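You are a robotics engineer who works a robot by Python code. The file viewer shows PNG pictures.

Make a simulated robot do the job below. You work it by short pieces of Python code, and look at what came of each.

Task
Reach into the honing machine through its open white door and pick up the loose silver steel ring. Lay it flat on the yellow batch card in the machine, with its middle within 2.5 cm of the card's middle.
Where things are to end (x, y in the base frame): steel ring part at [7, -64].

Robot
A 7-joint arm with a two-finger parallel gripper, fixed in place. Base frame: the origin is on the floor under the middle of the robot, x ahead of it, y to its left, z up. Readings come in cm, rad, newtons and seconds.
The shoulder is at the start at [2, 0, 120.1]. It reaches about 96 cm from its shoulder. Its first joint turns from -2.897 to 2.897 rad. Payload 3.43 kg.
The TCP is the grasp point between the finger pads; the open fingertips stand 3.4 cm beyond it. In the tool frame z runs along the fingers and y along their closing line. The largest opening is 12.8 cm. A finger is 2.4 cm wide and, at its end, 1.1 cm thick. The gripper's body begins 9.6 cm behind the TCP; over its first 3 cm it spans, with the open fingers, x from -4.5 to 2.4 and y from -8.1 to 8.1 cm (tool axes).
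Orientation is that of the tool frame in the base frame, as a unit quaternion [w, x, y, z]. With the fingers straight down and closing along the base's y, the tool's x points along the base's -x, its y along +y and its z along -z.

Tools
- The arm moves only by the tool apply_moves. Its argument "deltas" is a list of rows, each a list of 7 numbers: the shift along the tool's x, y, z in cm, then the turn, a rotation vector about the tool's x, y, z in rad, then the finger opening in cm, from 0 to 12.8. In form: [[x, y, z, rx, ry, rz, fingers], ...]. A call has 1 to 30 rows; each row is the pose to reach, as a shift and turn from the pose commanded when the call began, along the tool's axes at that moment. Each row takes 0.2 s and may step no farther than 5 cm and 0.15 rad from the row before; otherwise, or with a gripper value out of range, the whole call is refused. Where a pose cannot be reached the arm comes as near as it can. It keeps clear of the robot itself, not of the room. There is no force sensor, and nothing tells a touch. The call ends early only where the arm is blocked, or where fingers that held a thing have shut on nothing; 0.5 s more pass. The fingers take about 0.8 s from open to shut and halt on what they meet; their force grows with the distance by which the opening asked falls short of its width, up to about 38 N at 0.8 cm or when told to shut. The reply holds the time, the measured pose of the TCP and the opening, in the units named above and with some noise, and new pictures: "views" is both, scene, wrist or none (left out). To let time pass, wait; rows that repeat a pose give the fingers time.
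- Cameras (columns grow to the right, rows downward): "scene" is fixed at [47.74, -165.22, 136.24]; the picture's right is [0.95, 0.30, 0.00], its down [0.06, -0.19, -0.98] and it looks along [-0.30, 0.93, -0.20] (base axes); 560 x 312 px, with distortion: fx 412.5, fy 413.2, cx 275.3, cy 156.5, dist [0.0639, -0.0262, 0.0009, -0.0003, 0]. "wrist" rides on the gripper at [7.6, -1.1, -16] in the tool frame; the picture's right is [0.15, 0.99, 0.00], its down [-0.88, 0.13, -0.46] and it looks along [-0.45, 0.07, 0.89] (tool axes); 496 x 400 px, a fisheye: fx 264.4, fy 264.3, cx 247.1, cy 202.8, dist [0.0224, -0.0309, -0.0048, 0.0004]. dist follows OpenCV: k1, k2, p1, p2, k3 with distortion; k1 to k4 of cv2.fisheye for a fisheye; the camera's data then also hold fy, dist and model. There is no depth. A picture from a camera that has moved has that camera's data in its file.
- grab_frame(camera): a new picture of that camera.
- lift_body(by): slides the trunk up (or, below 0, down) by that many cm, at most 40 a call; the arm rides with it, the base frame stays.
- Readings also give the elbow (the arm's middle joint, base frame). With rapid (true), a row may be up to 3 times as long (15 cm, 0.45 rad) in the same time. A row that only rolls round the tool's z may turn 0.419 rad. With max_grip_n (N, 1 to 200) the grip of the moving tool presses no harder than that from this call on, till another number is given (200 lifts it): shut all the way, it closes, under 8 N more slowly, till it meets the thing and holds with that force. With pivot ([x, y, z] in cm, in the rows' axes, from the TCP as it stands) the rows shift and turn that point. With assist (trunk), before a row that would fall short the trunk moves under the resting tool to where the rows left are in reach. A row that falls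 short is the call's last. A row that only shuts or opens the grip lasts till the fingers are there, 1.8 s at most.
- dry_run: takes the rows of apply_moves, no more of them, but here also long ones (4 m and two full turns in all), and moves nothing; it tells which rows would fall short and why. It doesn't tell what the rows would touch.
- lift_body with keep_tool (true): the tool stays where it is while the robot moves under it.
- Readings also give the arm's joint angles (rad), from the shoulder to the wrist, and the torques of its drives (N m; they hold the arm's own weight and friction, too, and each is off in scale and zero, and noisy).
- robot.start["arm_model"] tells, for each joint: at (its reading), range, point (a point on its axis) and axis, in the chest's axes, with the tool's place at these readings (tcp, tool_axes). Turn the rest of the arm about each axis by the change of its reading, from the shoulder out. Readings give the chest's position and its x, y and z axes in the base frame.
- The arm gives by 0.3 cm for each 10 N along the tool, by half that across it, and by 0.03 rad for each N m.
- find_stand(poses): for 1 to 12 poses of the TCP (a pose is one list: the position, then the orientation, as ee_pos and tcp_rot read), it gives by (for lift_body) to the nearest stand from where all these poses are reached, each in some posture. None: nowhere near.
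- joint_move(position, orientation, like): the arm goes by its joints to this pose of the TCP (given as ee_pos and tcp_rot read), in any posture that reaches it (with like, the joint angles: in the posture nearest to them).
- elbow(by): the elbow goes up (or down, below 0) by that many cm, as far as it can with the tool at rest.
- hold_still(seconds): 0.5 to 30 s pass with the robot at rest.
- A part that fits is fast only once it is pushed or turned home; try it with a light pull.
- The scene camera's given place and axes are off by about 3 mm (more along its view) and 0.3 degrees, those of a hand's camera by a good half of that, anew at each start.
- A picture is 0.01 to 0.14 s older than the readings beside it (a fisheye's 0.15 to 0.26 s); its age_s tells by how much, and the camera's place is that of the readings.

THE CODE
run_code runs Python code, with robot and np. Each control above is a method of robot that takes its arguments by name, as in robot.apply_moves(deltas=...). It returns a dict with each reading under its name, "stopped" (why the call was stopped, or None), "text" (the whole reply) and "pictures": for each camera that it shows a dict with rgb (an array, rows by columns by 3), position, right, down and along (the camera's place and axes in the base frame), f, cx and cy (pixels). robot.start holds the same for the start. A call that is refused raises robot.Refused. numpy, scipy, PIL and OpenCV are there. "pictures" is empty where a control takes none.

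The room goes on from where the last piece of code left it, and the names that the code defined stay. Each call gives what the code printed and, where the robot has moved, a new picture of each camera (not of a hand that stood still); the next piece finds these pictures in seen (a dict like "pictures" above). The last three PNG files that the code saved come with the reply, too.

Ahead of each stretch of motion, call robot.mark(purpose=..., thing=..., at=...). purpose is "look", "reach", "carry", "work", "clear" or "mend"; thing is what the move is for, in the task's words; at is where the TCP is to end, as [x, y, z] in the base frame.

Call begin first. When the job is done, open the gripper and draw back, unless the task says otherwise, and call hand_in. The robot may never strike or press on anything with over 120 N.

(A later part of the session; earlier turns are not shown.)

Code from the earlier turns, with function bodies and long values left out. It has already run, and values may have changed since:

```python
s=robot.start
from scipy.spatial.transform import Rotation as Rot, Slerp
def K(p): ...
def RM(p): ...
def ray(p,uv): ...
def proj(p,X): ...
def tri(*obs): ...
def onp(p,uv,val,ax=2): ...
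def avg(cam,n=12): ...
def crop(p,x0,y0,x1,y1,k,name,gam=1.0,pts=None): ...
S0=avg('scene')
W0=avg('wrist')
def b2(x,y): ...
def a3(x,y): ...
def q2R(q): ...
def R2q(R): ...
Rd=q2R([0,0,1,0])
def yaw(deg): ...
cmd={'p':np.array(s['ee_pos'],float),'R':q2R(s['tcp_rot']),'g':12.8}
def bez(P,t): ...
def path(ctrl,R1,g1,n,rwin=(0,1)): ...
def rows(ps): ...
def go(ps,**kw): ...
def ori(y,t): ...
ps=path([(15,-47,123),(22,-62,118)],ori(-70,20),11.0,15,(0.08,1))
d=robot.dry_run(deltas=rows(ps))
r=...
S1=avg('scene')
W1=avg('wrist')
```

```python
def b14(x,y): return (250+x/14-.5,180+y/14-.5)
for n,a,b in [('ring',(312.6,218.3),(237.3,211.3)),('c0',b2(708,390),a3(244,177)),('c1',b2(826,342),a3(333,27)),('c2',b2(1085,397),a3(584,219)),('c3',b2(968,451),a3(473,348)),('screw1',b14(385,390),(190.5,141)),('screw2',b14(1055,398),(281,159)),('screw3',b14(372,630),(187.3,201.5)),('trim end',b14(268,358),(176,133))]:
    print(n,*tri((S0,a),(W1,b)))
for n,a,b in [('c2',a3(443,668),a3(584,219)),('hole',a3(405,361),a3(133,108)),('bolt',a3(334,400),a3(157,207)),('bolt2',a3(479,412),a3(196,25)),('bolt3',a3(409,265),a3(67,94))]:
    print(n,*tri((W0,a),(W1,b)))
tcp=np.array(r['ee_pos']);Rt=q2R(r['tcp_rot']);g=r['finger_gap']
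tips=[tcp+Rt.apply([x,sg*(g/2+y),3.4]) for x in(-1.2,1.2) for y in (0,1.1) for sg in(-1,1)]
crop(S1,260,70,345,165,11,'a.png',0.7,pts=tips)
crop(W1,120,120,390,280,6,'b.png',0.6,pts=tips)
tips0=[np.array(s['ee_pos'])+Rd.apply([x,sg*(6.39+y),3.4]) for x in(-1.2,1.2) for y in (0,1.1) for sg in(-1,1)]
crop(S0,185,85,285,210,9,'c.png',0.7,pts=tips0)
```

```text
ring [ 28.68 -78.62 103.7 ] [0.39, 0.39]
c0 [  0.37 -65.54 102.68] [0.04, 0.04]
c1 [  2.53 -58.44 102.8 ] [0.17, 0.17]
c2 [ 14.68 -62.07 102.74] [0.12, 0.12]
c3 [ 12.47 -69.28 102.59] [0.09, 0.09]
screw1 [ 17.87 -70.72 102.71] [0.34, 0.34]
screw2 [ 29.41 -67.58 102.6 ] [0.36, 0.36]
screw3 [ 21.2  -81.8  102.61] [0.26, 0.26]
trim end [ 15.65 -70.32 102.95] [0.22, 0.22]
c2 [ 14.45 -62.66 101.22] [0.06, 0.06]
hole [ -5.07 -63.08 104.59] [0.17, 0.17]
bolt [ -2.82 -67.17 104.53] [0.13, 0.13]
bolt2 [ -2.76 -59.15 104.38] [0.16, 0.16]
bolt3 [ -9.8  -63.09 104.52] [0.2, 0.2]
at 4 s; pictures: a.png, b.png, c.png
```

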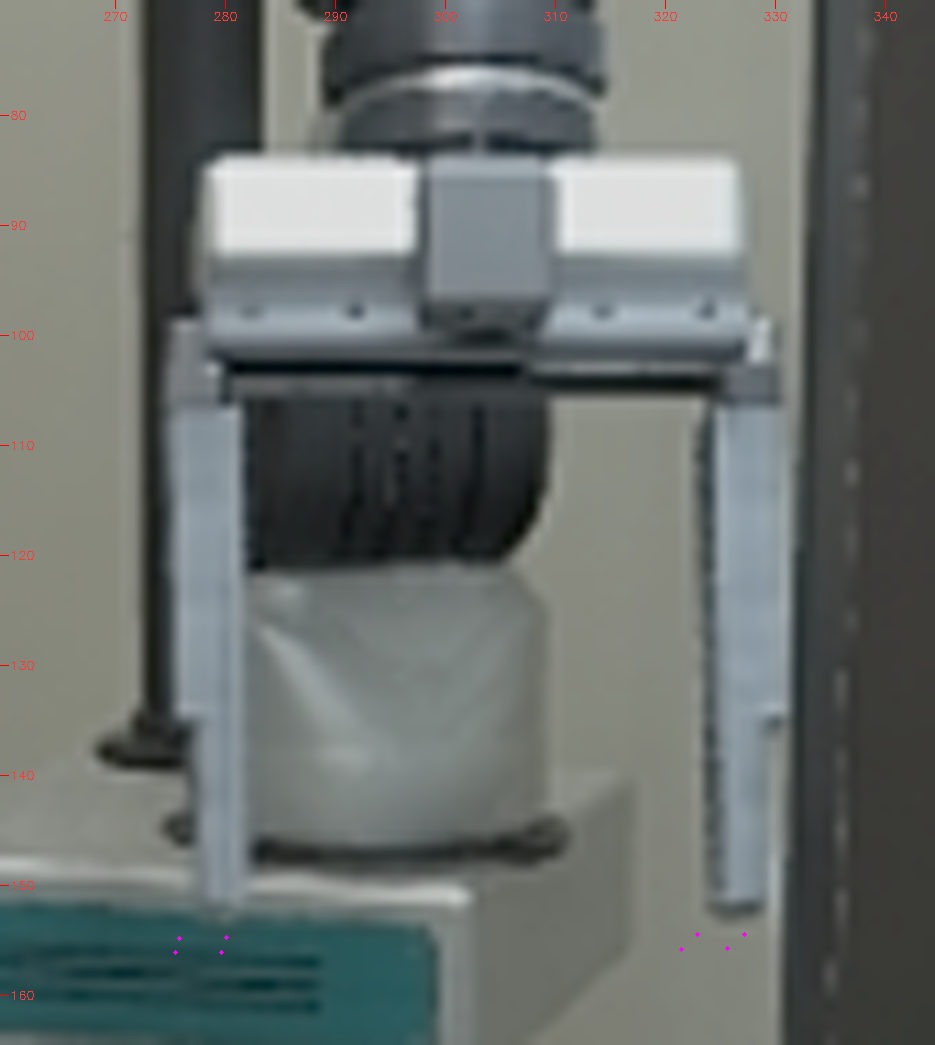

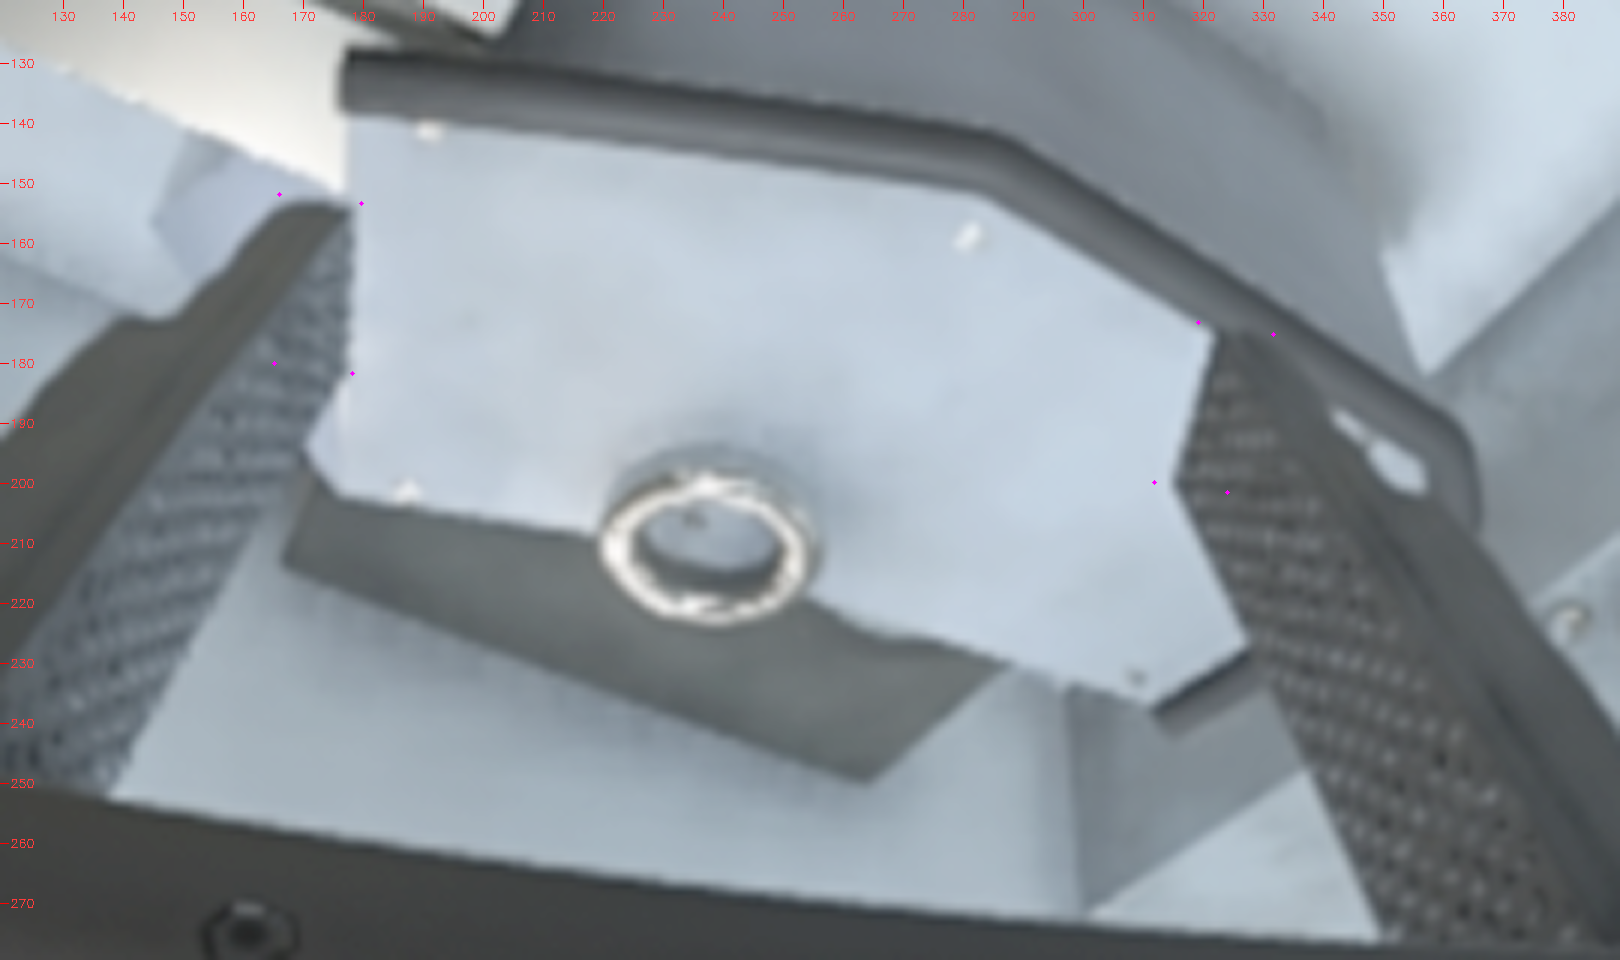

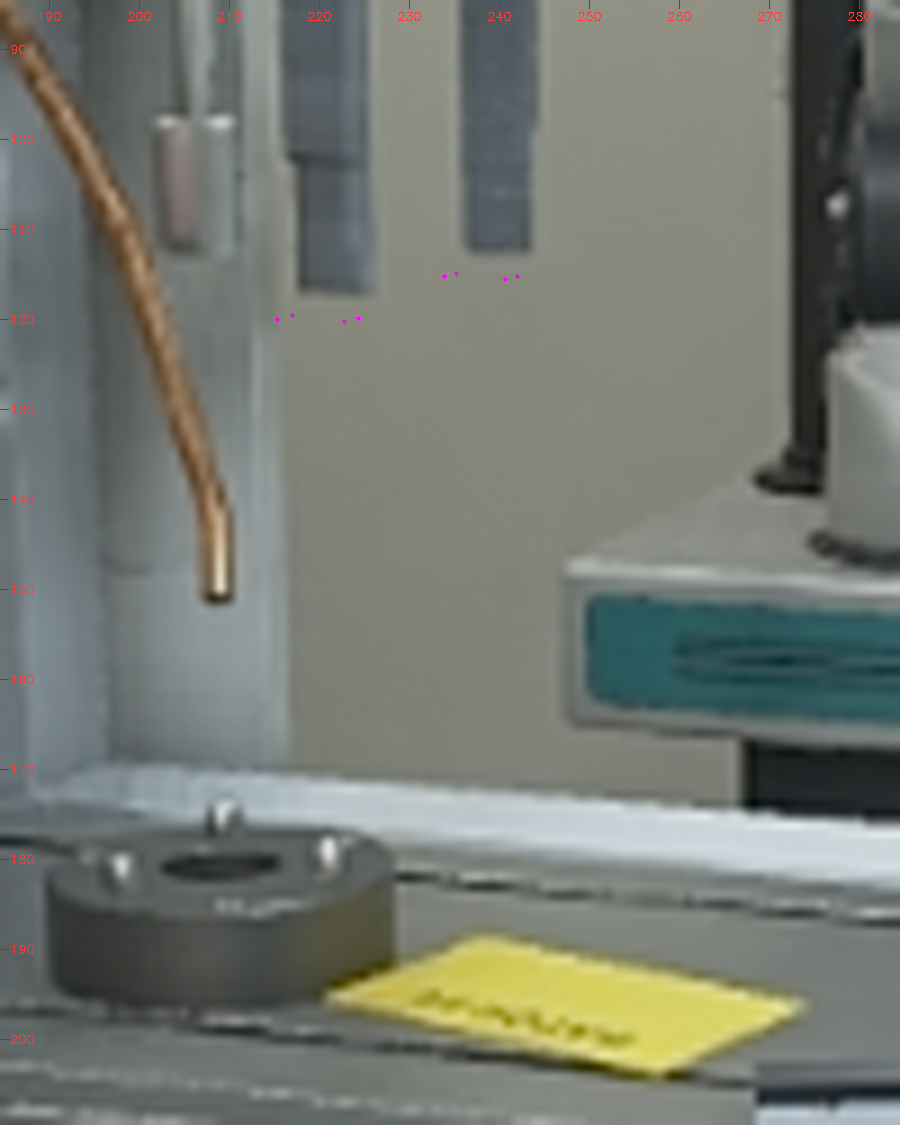

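```python
from scipy.optimize import least_squares
def corr(p,x):
    q=dict(p);R=RM(p);q['position']=np.array(p['position'])+R@x[:3];R2=R@Rot.from_rotvec(x[3:6]).as_matrix()
    q['right'],q['down'],q['along']=R2.T;return q
cams={'S':S0,'W0':W0,'W1':W1}
OB={'ring':{'S':(312.6,218.3),'W1':(237.5,211.0)},
'c0':{'S':(220.5,195.2),'W1':a3(244,177)},'c1':{'S':(237.7,188.3),'W1':a3(333,27)},
'c2':{'S':(274.8,196.1),'W1':a3(584,219),'W0':(146.5,223)},'c3':{'S':(257.8,204.3),'W1':a3(473,348)},
's1':{'S':b14(385,390),'W1':(190.5,141)},'s2':{'S':b14(1055,398),'W1':(281,159)},'s3':{'S':b14(372,630),'W1':(187.3,201.5)},
'hole':{'S':(208.9,180.8),'W0':a3(405,361),'W1':a3(133,108)},
'b1':{'W0':a3(334,400),'W1':a3(157,207)},'b2':{'W0':a3(479,412),'W1':a3(196,25)},'b3':{'W0':a3(409,265),'W1':a3(67,94)},
'pipe':{'S':(208.6,151),'W0':a3(447,348)},'tc':{'S':(300.4,184.8),'W0':(222,249.7)}}
p0=np.array(s['ee_pos'])
KN=[('S',p0+Rd.apply([0,-6.9,3.4]),(221.8,117.0)),('S',p0+Rd.apply([0,6.9,3.4]),(239.9,112.4)),
('S',tcp+Rt.apply([1.1,-6.05,3.4]),(279.3,152.6)),('S',tcp+Rt.apply([1.1,6.05,3.4]),(326.0,152.8))]
KN+=[('W1',tcp+Rt.apply([1.1,-5.6,3.35]),(178.3,154.3)),('W1',tcp+Rt.apply([1.1,5.6,3.35]),(322,174.5)),('W1',tcp+Rt.apply([-1.1,5.6,3.35]),(315,200)),('W1',tcp+Rt.apply([-1.1,-5.6,3.35]),(177.5,182))]
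def cc(x): return {k:corr(p,x[:6] if k=='S' else x[6:12]) for k,p in cams.items()}
def fit():
    names=list(OB);X0=[tri(*[(cams[c],uv) for c,uv in OB[n].items()])[0] for n in names]
    def f(x):
        C=cc(x);e=[x[:3]/[.3,.3,.5],x[3:6]/.0052,x[6:9]/.18,x[9:12]/.003]
        for i,n in enumerate(names):
            for c,uv in OB[n].items(): e.append((proj(C[c],x[12+3*i:15+3*i])[0]-uv)/(.5 if c=='S' else .9))
        for c,X,uv in KN: e.append((proj(C[c],X)[0]-uv)/(.5 if c=='S' else 1.5))
        return np.concatenate(e)
    o=least_squares(f,np.r_[np.zeros(12),np.ravel(X0)])
    print('cost',o.cost,o.x[:3],np.degrees(o.x[3:6]),o.x[6:9],np.degrees(o.x[9:12]))
    P={n:o.x[12+3*i:15+3*i] for i,n in enumerate(names)}
    for n in P: print(n,P[n])
    return cc(o.x),P,o.x
C,P,xc=fit()
print('card',np.mean([P['c%d'%i] for i in range(4)],0))
def circ(c,rad,z,n=40): a=np.linspace(0,2*np.pi,n,endpoint=False);return np.c_[c[0]+rad*np.cos(a),c[1]+rad*np.sin(a),np.full(n,z)]
rc=P['ring'];pts=np.r_[circ(rc,2.85,rc[2]-.15),circ(rc,2.4,rc[2]-1.2)]
crop(C['S'],290,203,335,235,26,'a.png',pts=pts)
crop(C['W1'],205,180,275,240,16,'b.png',pts=pts)
```

```text
cost 11.502638455353729 [-0.28  0.24  0.21] [-0.31 -0.14 -0.01] [-0.1   0.    0.11] [-0.02  0.15 -0.25]
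ring [ 28.63 -79.16 103.16]
c0 [ -0.03 -66.13 101.93]
c1 [  2.16 -58.83 101.95]
c2 [ 14.44 -62.52 101.92]
c3 [ 12.27 -69.98 101.81]
s1 [ 17.72 -71.38 102.05]
s2 [ 29.29 -68.02 101.99]
s3 [ 21.15 -82.55 102.08]
hole [ -4.94 -63.1  104.77]
b1 [ -2.68 -67.2  104.63]
b2 [ -2.66 -59.22 104.46]
b3 [ -9.65 -63.19 104.57]
pipe [ -7.19 -58.25 112.38]
tc [ 17.98 -47.99 101.55]
card [  7.21 -64.36 101.91]
at 4 s; pictures: a.png, b.png
```

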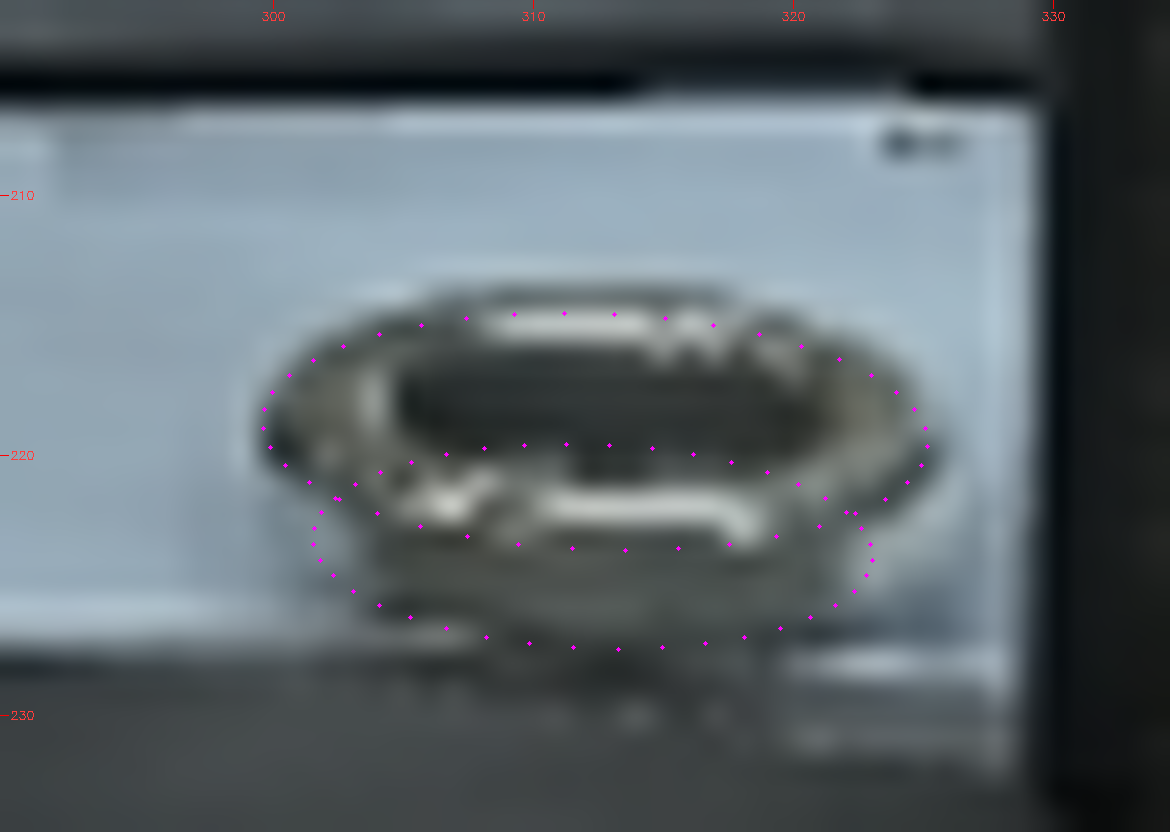

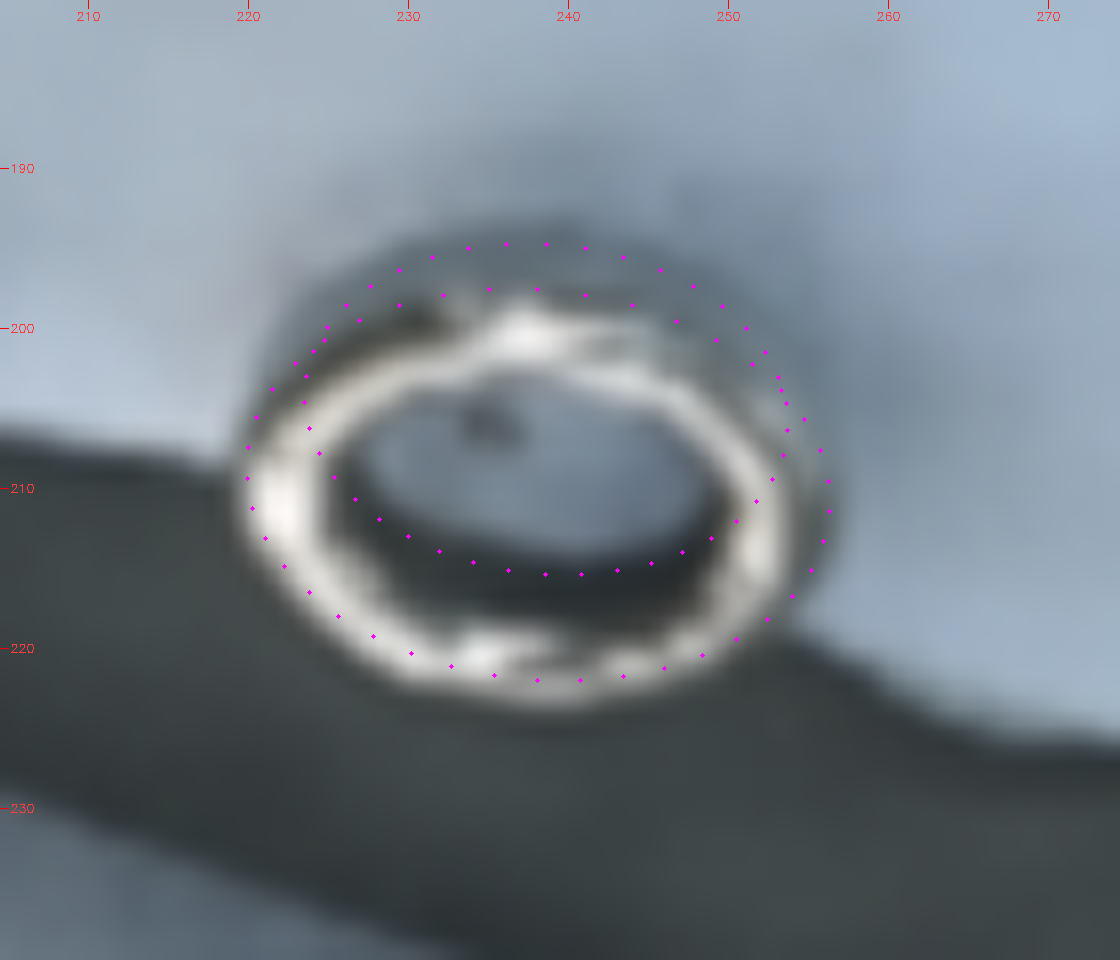

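```python
YG=-71.5
def outv(y): return np.array([np.cos(np.radians(y)),np.sin(np.radians(y)),0])
def gpose(c,y,t,zlow):
    R=ori(y,t);corner=np.array([c[0],c[1],zlow])-0.3*outv(y)
    return corner-R.apply([1.2,0,3.4]),R
for t in (28,30,32,34,36):
    pg,Rg=gpose(rc,YG,t,102.1)
    pre=pg+np.array([0,0,4])-1.8*outv(YG)
    wr=pg-Rg.apply([0,0,25.1])
    print(t,pg,np.linalg.norm(wr-[2,0,120.2]).round(1),robot.dry_run(deltas=rows([(pre,Rg,8.5),(pg,Rg,8.5)]))['text'])
for z in (100,105,110): print('box',onp(C['W1'],(391,222),z))
am=s['arm_model'];pt=np.array(am['point']);print(np.linalg.norm(pt[3]-pt[1]),np.linalg.norm(pt[5]-pt[3]))
```

```text
28 [ 28.36 -78.36 105.67] 71.3 every row is in reach
30 [ 28.32 -78.24 105.64] 70.4 every row is in reach
32 [ 28.28 -78.13 105.62] 69.5 every row is in reach
34 [ 28.24 -78.01 105.59] 68.6 every row is in reach
36 [ 28.21 -77.9  105.56] 67.7 every row is in reach
box [ 56.6  -69.88 100.  ]
box [ 50.   -66.74 105.  ]
box [ 43.4 -63.6 110. ]
36.17814119050342 35.178379723915654
at 4 s; pictures: scene, wrist
```

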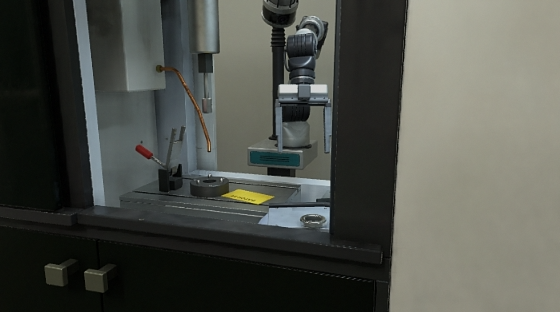

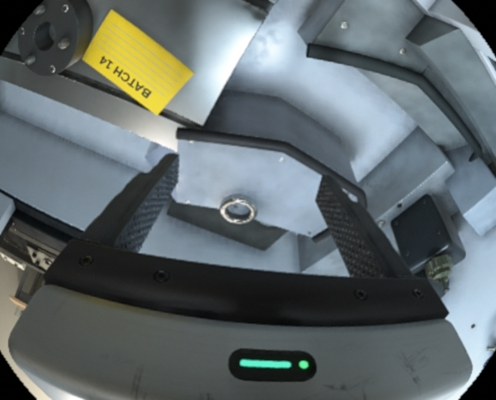

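```python
TG=33
pg,Rg=gpose(rc,YG,TG,102.1)
pre=pg+np.array([0,0,3])-1.6*outv(YG)
ps=path([pre+np.array([0,0,4])-3*outv(YG),pre],Rg,8.5,9)
robot.mark(purpose='reach',thing='steel ring',at=[float(v) for v in pg])
r2=go(ps)
S2=avg('scene');W2=avg('wrist')
def tipsof(r):
    t=np.array(r['ee_pos']);R=q2R(r['tcp_rot']);g=r['finger_gap']
    return np.array([t+R.apply([x,sg*(g/2+y),3.4]) for x in(-1.2,1.2) for y in (0,1.1) for sg in(-1,1)])
crop(corr(S2,xc[:6]),280,175,340,235,18,'a.png',0.8,pts=np.r_[circ(rc,2.95,103.0),tipsof(r2)])
crop(corr(W2,xc[6:12]),170,110,330,220,9,'b.png',pts=np.r_[circ(rc,2.95,103.0),tipsof(r2)])
```

```text
clock: 5.8
ee_pos: [27.76, -76.48, 108.68]
tcp_rot: [0.228, 0.559, 0.78, -0.165]
finger_gap: 8.48
joint angles: [1.077, 1.047, -0.421, 0.838, 0.489, 0.754, -0.213]
joint torques: [-0.48, -23.87, -1.01, -7.94, 0.31, -0.71, 0.04]
elbow: [15.96, -29.72, 135.29]
joints allow a turn about the tool's z of: [3.316, -3.142]
trunk travel left (down, up): [-26.5, 6.0]
chest position: [0.03, 0.02, 120.27]
chest axes: [[1.0, 0.0, 0.0], [0.0, 1.0, -0.0001], [0.0, 0.0001, 1.0]]
at 6 s; pictures: scene, wrist, a.png, b.png
```

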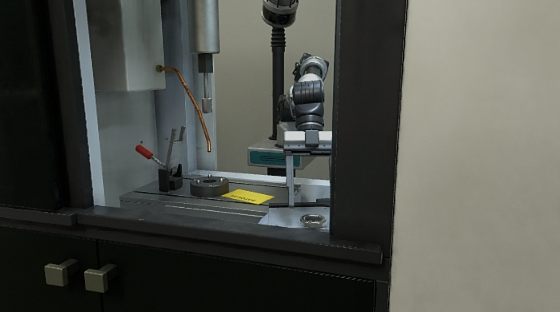

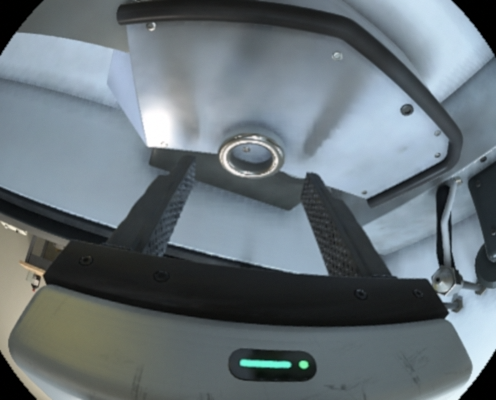

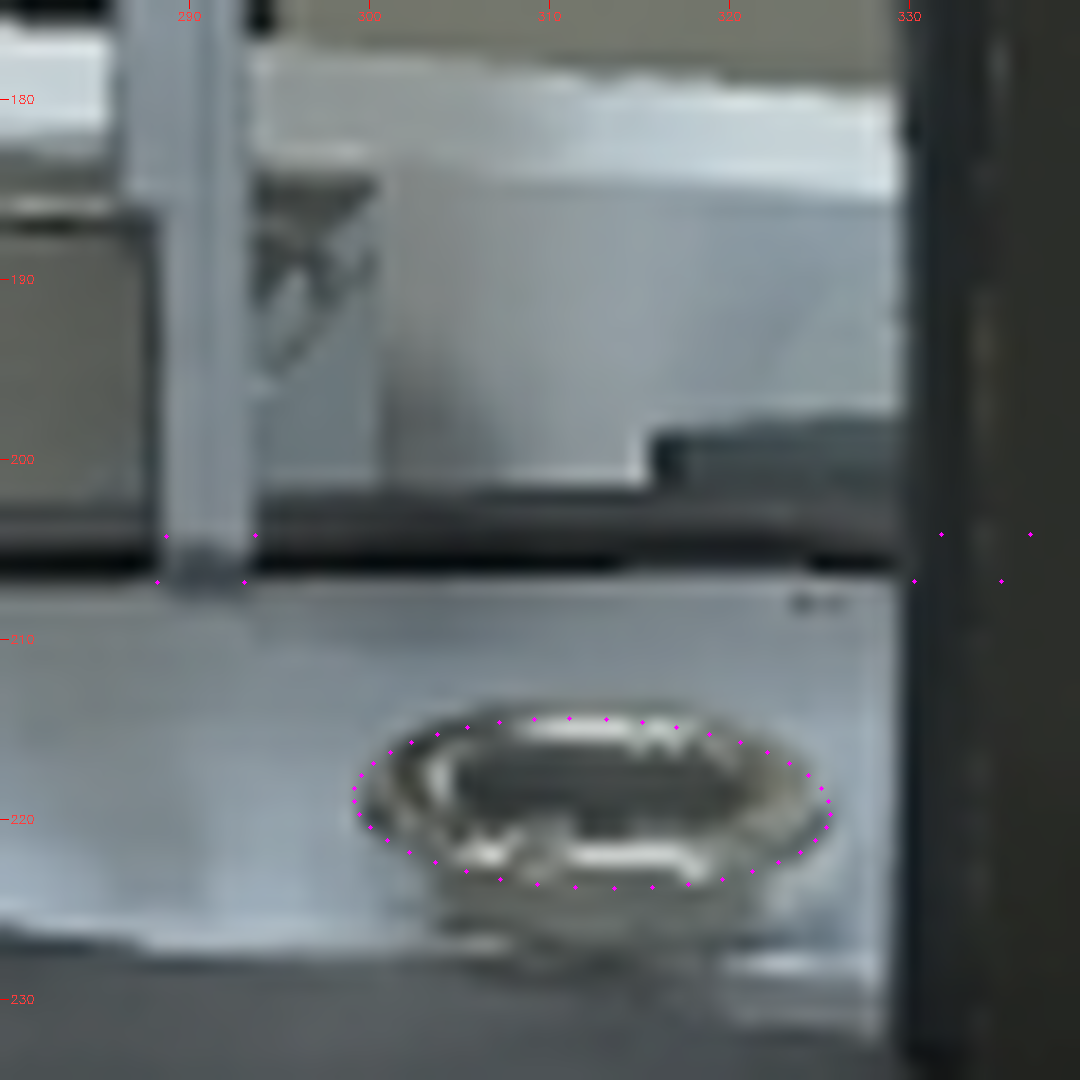

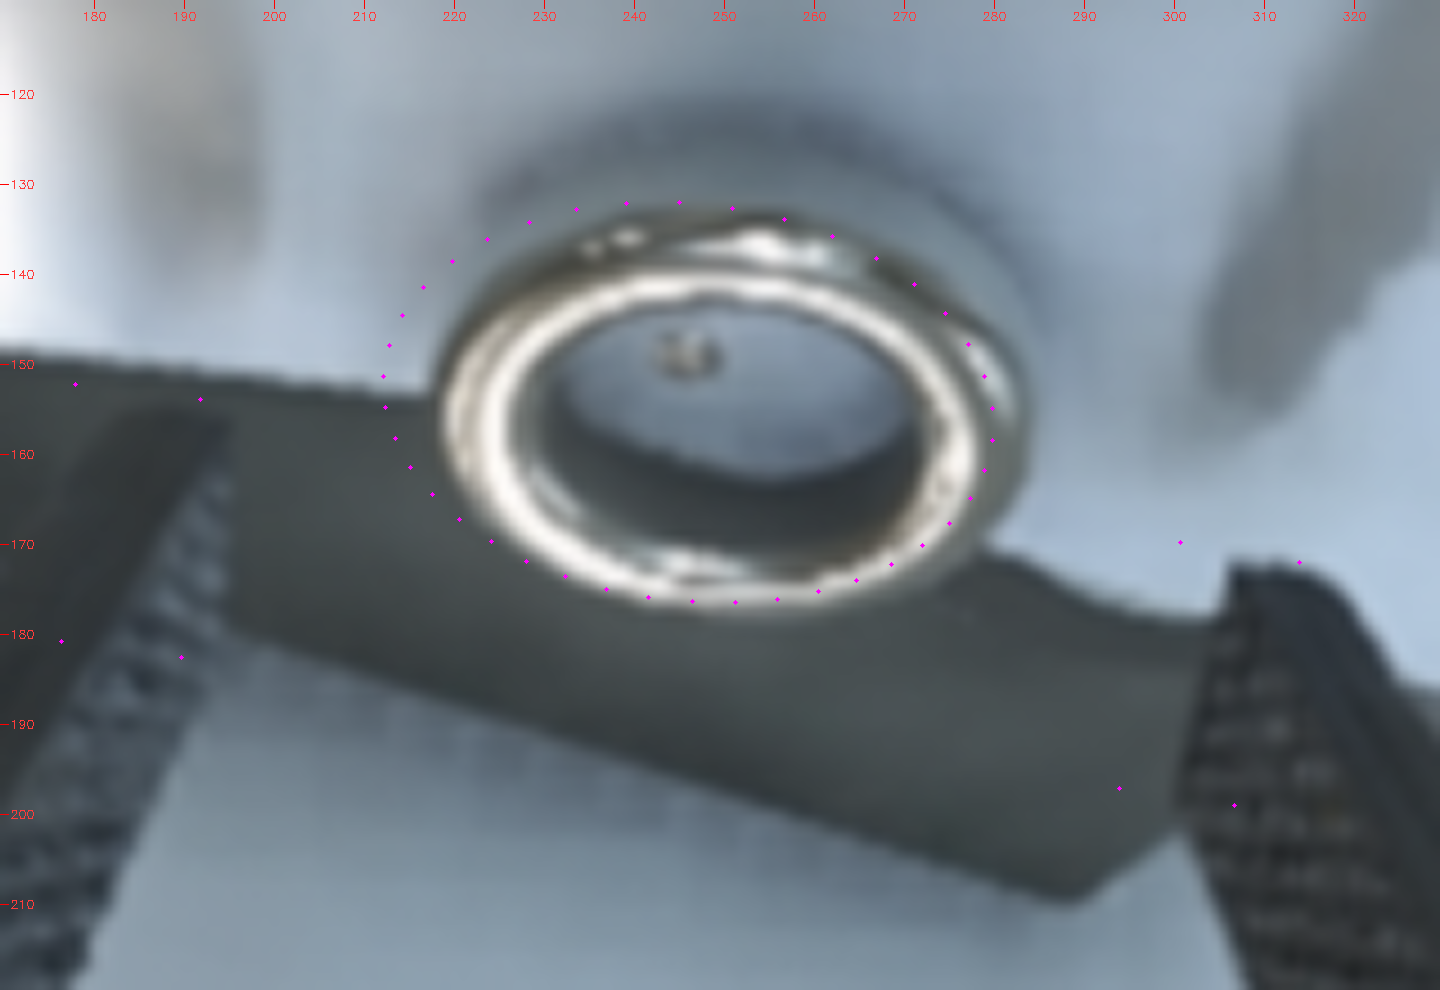

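```python
fr=[robot.grab_frame(camera='wrist') for i in range(5)]
np.set_printoptions(precision=3)
for f in fr: p=f['pictures']['wrist'];print(f.get('ee_pos'),f.get('tcp_rot'),p['position'],p['right'],p['along'])
for rr,W in((s,W0),(r,W1),(r2,W2)):
    R=q2R(rr['tcp_rot']).inv();print(R.apply(W['position']-rr['ee_pos']),R.apply(W['right']),R.apply(W['along']))
print(cmd['p'],R2q(cmd['R']))
crop(W2,100,0,470,230,4,'a.png')
```

```text
None None [ 22.22 -62.65 117.99] [ 0.897  0.434 -0.083] [ 0.337 -0.794 -0.505]
None None [ 22.22 -62.65 117.99] [ 0.897  0.434 -0.083] [ 0.337 -0.794 -0.505]
None None [ 22.22 -62.65 117.99] [ 0.897  0.434 -0.083] [ 0.337 -0.794 -0.505]
None None [ 22.22 -62.65 117.99] [ 0.897  0.434 -0.083] [ 0.337 -0.794 -0.505]
None None [ 22.22 -62.65 117.99] [ 0.897  0.434 -0.083] [ 0.337 -0.794 -0.505]
[  7.597  -1.317 -15.927] [ 0.148  0.989 -0.001] [-0.451  0.068  0.89 ]
[  7.461  -1.201 -15.915] [0.147 0.989 0.   ] [-0.449  0.067  0.891]
[  7.492  -0.836 -15.868] [0.147 0.989 0.001] [-0.451  0.066  0.89 ]
[ 27.756 -76.552 108.605] [np.float64(0.23049946424052808), np.float64(0.5601901095033154), np.float64(0.7781531502136169), np.float64(-0.1659358701791675)]
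at 6 s; pictures: a.png
```

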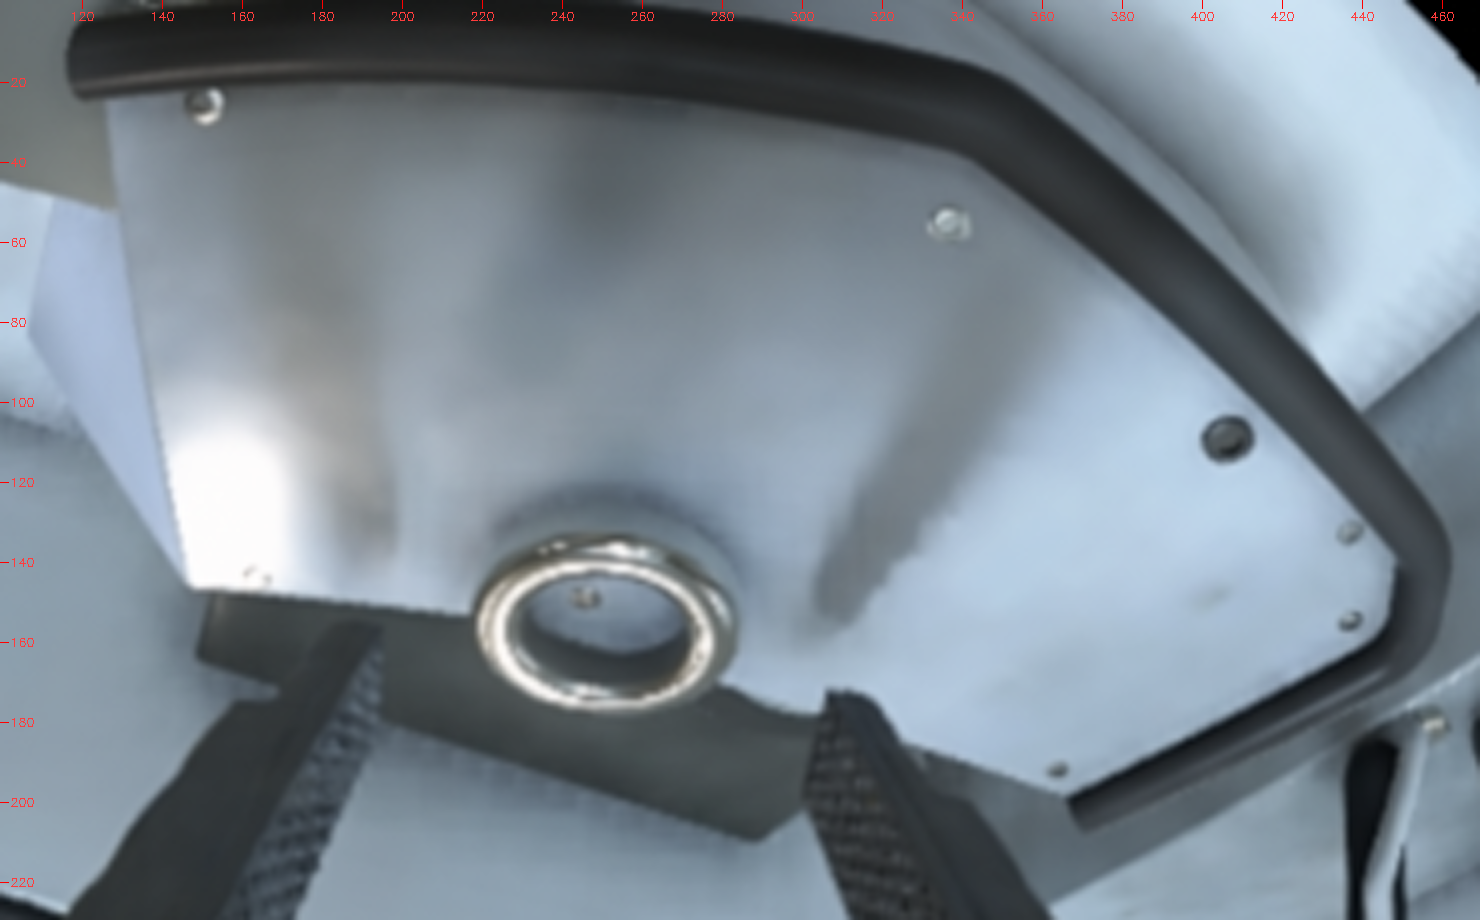

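```python
np.set_printoptions(precision=2)
def fixw(W,rr):
    q=dict(W);q['position']=np.array(rr['ee_pos'])+q2R(rr['tcp_rot']).apply([7.6,-1.1,-16]);return q
cams={'S':S0,'W0':fixw(W0,s),'W1':fixw(W1,r),'W2':fixw(W2,r2)}
def a4(x,y): return (100+x/4-.5,y/4-.5)
OB['ring']['W2']=(250.8,155.3);OB['ring']['W1']=(238,210.5);OB['ring']['S']=(312.6,218.7)
OB['s1']['W2']=a4(203,105);OB['s2']['W2']=a4(948,223);OB['s3']['W2']=a4(257,578)
OB['s4']={'W1':(235.2,206.1),'W2':(245.8,149)}
OB['s5']={'W1':(308.8,232.3),'W2':a4(1057,770)}
OB['dark']={'W1':(264,250.5),'W2':(289,210.5)}
OB['shelfc']={'W1':(175.5,202.3),'W2':a4(190,586),'S':(267,224.3)}
C,P,xc=fit()
print('card',np.mean([P['c%d'%i] for i in range(4)],0))
rc=P['ring']
crop(C['W2'],170,110,330,220,9,'b.png',pts=np.r_[circ(rc,2.9,rc[2]),tipsof(r2)])
```

```text
cost 19.059778997761097 [-0.18  0.33  0.28] [-0.27 -0.18 -0.04] [-0.2   0.08  0.16] [ 0.06  0.14 -0.19]
ring [ 28.62 -78.96 103.  ]
c0 [ -0.06 -66.04 101.93]
c1 [  2.13 -58.74 101.95]
c2 [ 14.43 -62.43 101.93]
c3 [ 12.26 -69.9  101.8 ]
s1 [ 17.65 -71.37 102.08]
s2 [ 29.24 -67.89 101.95]
s3 [ 21.21 -82.53 102.07]
hole [ -4.94 -63.   104.78]
b1 [ -2.66 -67.05 104.72]
b2 [ -2.63 -59.09 104.57]
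b3 [ -9.61 -63.05 104.67]
pipe [ -7.15 -58.16 112.37]
tc [ 17.99 -47.9  101.57]
s4 [ 29.59 -82.83  98.71]
s5 [ 42.08 -78.26 102.28]
dark [ 42.38 -93.8   97.29]
shelfc [ 19.58 -83.53 102.22]
card [  7.19 -64.27 101.9 ]
at 6 s; pictures: b.png
```

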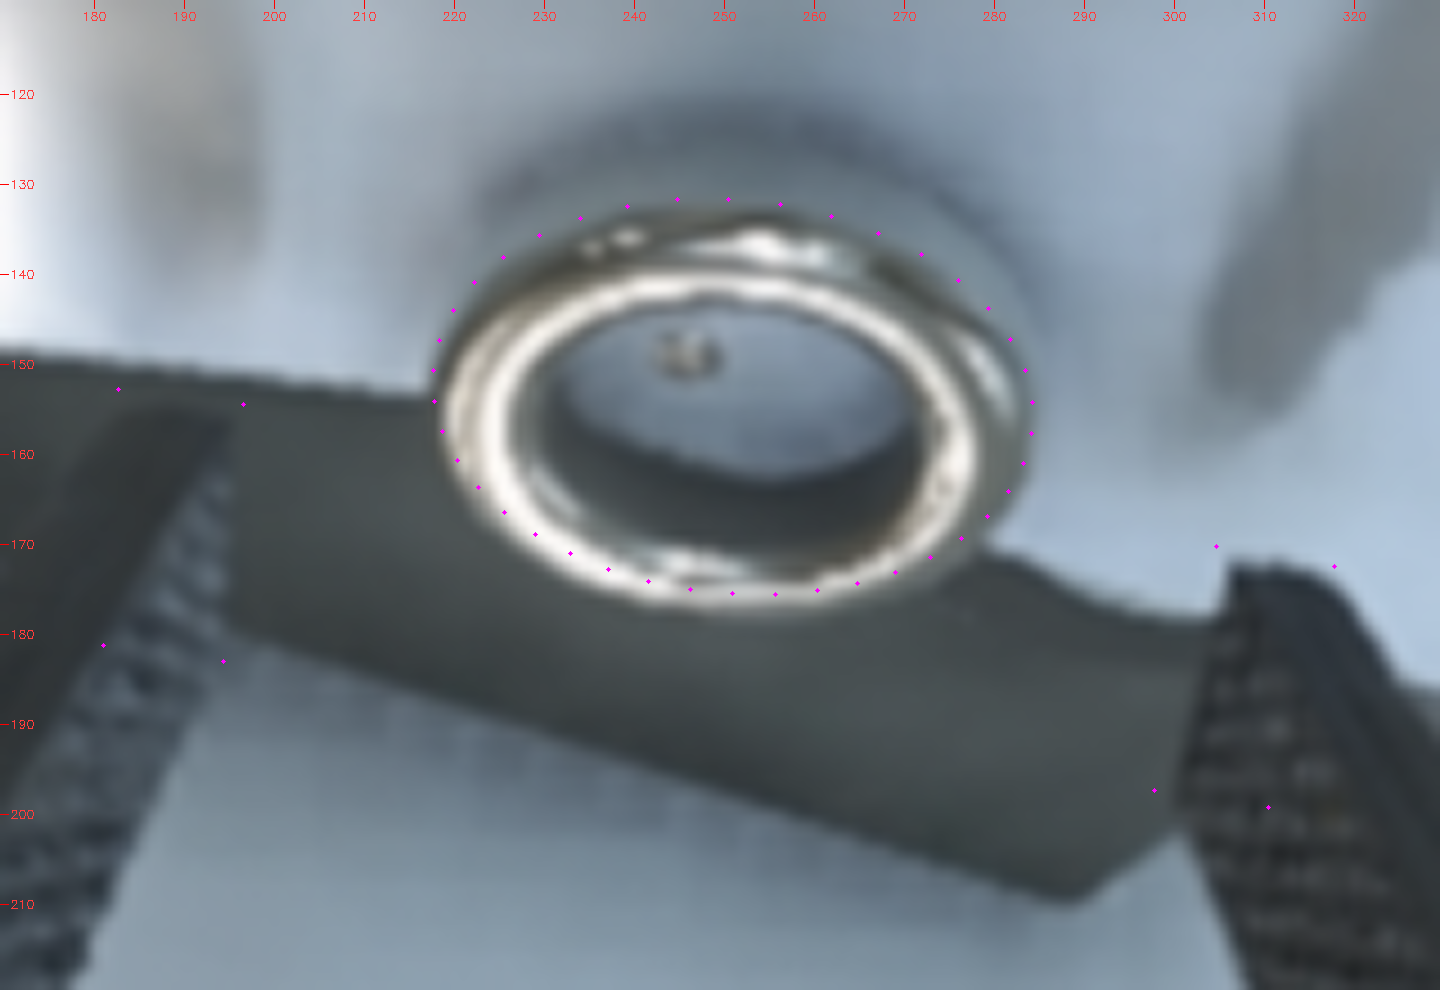

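```python
pg,Rg=gpose(rc,YG,TG,102.2)
robot.mark(purpose='reach',thing='steel ring',at=[float(v) for v in pg])
ps=path([pg],Rg,8.0,5)+[(pg,Rg,0.0)]
r3=go(ps,max_grip_n=18)
S3=avg('scene');W3=avg('wrist')
crop(corr(S3,xc[:6]),280,185,340,240,18,'a.png',0.8,pts=np.r_[circ(rc,2.9,103.0),tipsof(r3)])
crop(corr(fixw(W3,r3),xc[6:12]),170,120,330,230,9,'b.png',pts=np.r_[circ(rc,2.9,103.0),tipsof(r3)])
```

```text
clock: 8.9
ee_pos: [28.39, -77.75, 105.71]
tcp_rot: [0.228, 0.559, 0.78, -0.165]
finger_gap: 5.88
joint angles: [1.1, 1.143, -0.414, 0.73, 0.49, 0.757, -0.192]
joint torques: [-0.28, -24.83, -0.47, -7.82, 0.3, -0.71, -0.01]
elbow: [16.21, -30.85, 132.31]
joints allow a turn about the tool's z of: [3.316, -3.142]
trunk travel left (down, up): [-26.5, 6.0]
chest position: [0.03, 0.01, 120.27]
chest axes: [[1.0, 0.0, 0.0], [0.0, 1.0, 0.0], [0.0, 0.0, 1.0]]
at 9 s; pictures: scene, wrist, a.png, b.png
```

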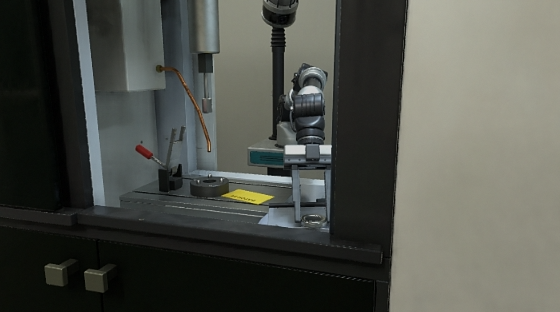

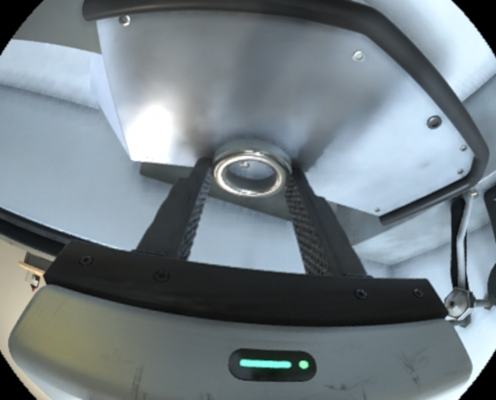

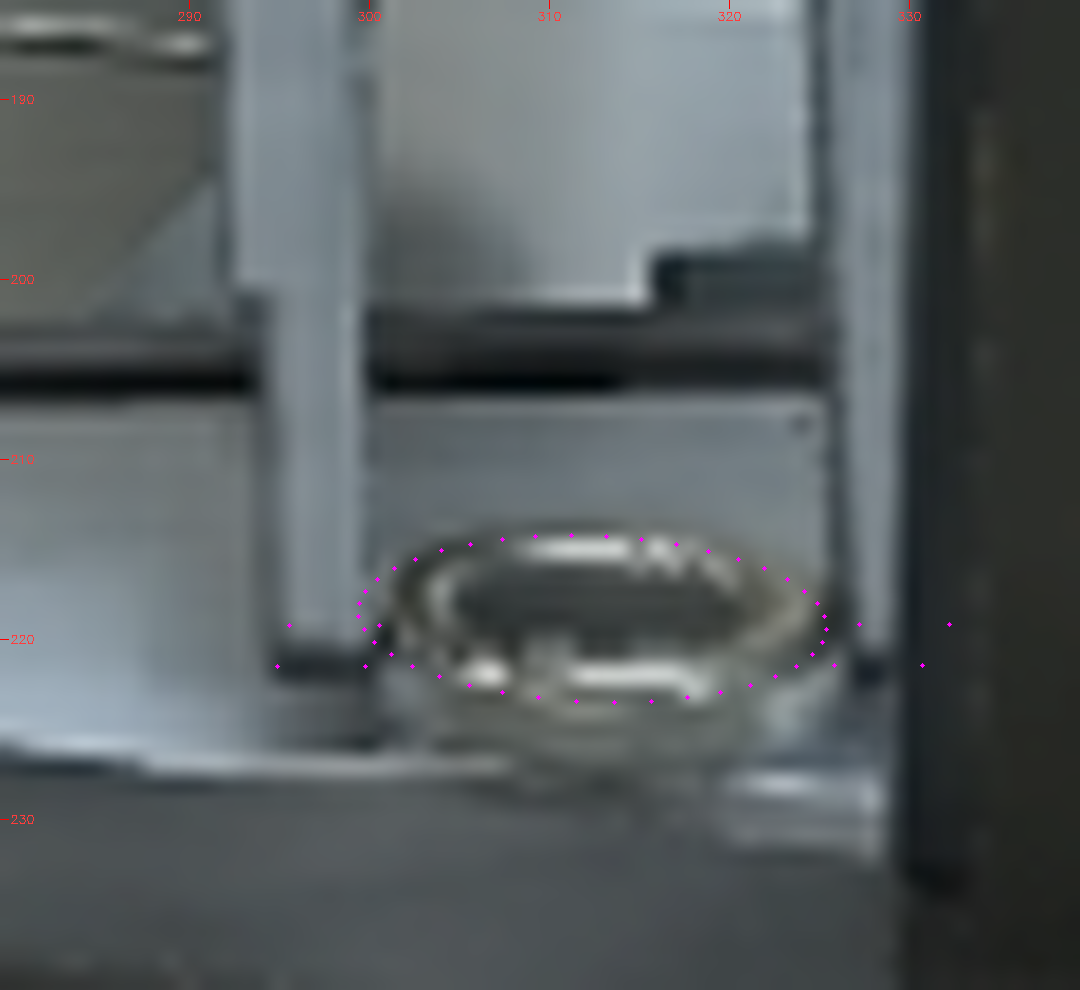

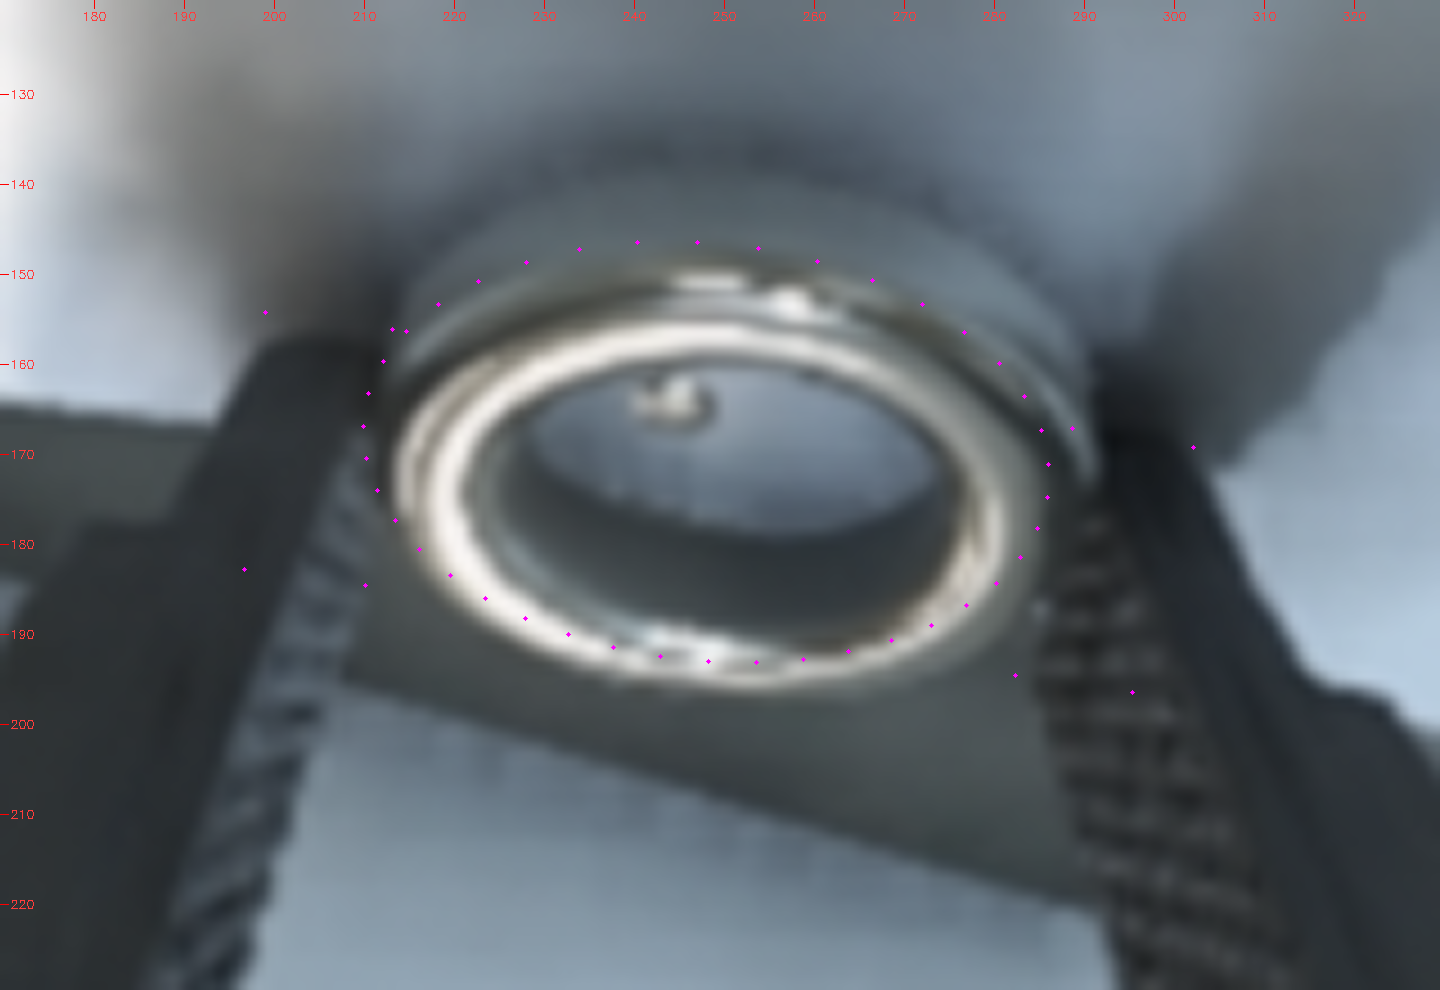

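```python
card=np.mean([P['c%d'%i] for i in range(4)],0)
YP=-94
pp,Rp=gpose(card,YP,TG,102.15)
ps=path([pg+np.array([0,0,8])-1.0*outv(YG),pp+np.array([1.5,-1,7]),pp+np.array([0,0,1.8])],Rp,0.0,16,(0.12,0.92))
for p,R,g in ps: print(p)
d=robot.dry_run(deltas=rows(ps));print(d['text'])
if 'every row' in d['text']:
    robot.mark(purpose='carry',thing='steel ring',at=[float(v) for v in pp])
    r4=go(ps)
    S4=avg('scene');W4=avg('wrist')
    rel=q2R(r3['tcp_rot']).inv().apply(rc-r3['ee_pos']);rn=np.array(r4['ee_pos'])+q2R(r4['tcp_rot']).apply(rel);print(rn)
    crop(corr(S4,xc[:6]),210,155,290,215,16,'a.png',0.8,pts=np.r_[circ(rn,2.9,rn[2]),tipsof(r4)])
    crop(corr(fixw(W4,r4),xc[6:12]),140,70,360,230,7,'b.png',pts=np.r_[circ(rn,2.9,rn[2]),tipsof(r4),[P['c%d'%i] for i in range(4)]])
```

```text
[ 28.15 -77.73 106.54]
[ 27.75 -77.35 107.64]
[ 26.9  -76.68 108.78]
[ 25.64 -75.74 109.76]
[ 24.07 -74.61 110.52]
[ 22.3  -73.35 111.05]
[ 20.38 -72.02 111.38]
[ 18.4  -70.65 111.53]
[ 16.41 -69.29 111.49]
[ 14.47 -67.97 111.29]
[ 12.63 -66.73 110.94]
[ 10.96 -65.61 110.44]
[  9.52 -64.64 109.8 ]
[  8.38 -63.87 109.03]
[  7.62 -63.36 108.19]
[  7.27 -63.13 107.46]
every row is in reach
clock: 12.7
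ee_pos: [7.46, -63.1, 107.46]
tcp_rot: [0.193, 0.7, 0.655, -0.208]
finger_gap: 5.88
joint angles: [1.059, 0.586, -0.503, 1.768, 0.499, 0.307, -0.209]
joint torques: [-0.75, -17.9, -1.6, -7.74, 0.21, -1.03, 0.05]
elbow: [11.6, -20.79, 148.34]
joints allow a turn about the tool's z of: [3.665, -4.014]
trunk travel left (down, up): [-26.5, 6.0]
chest position: [0.03, 0.0, 120.27]
chest axes: [[1.0, 0.0, 0.0], [0.0, 1.0, 0.0001], [0.0, -0.0001, 1.0]]
[  7.21 -64.32 104.76]
at 13 s; pictures: scene, wrist, a.png, b.png
```

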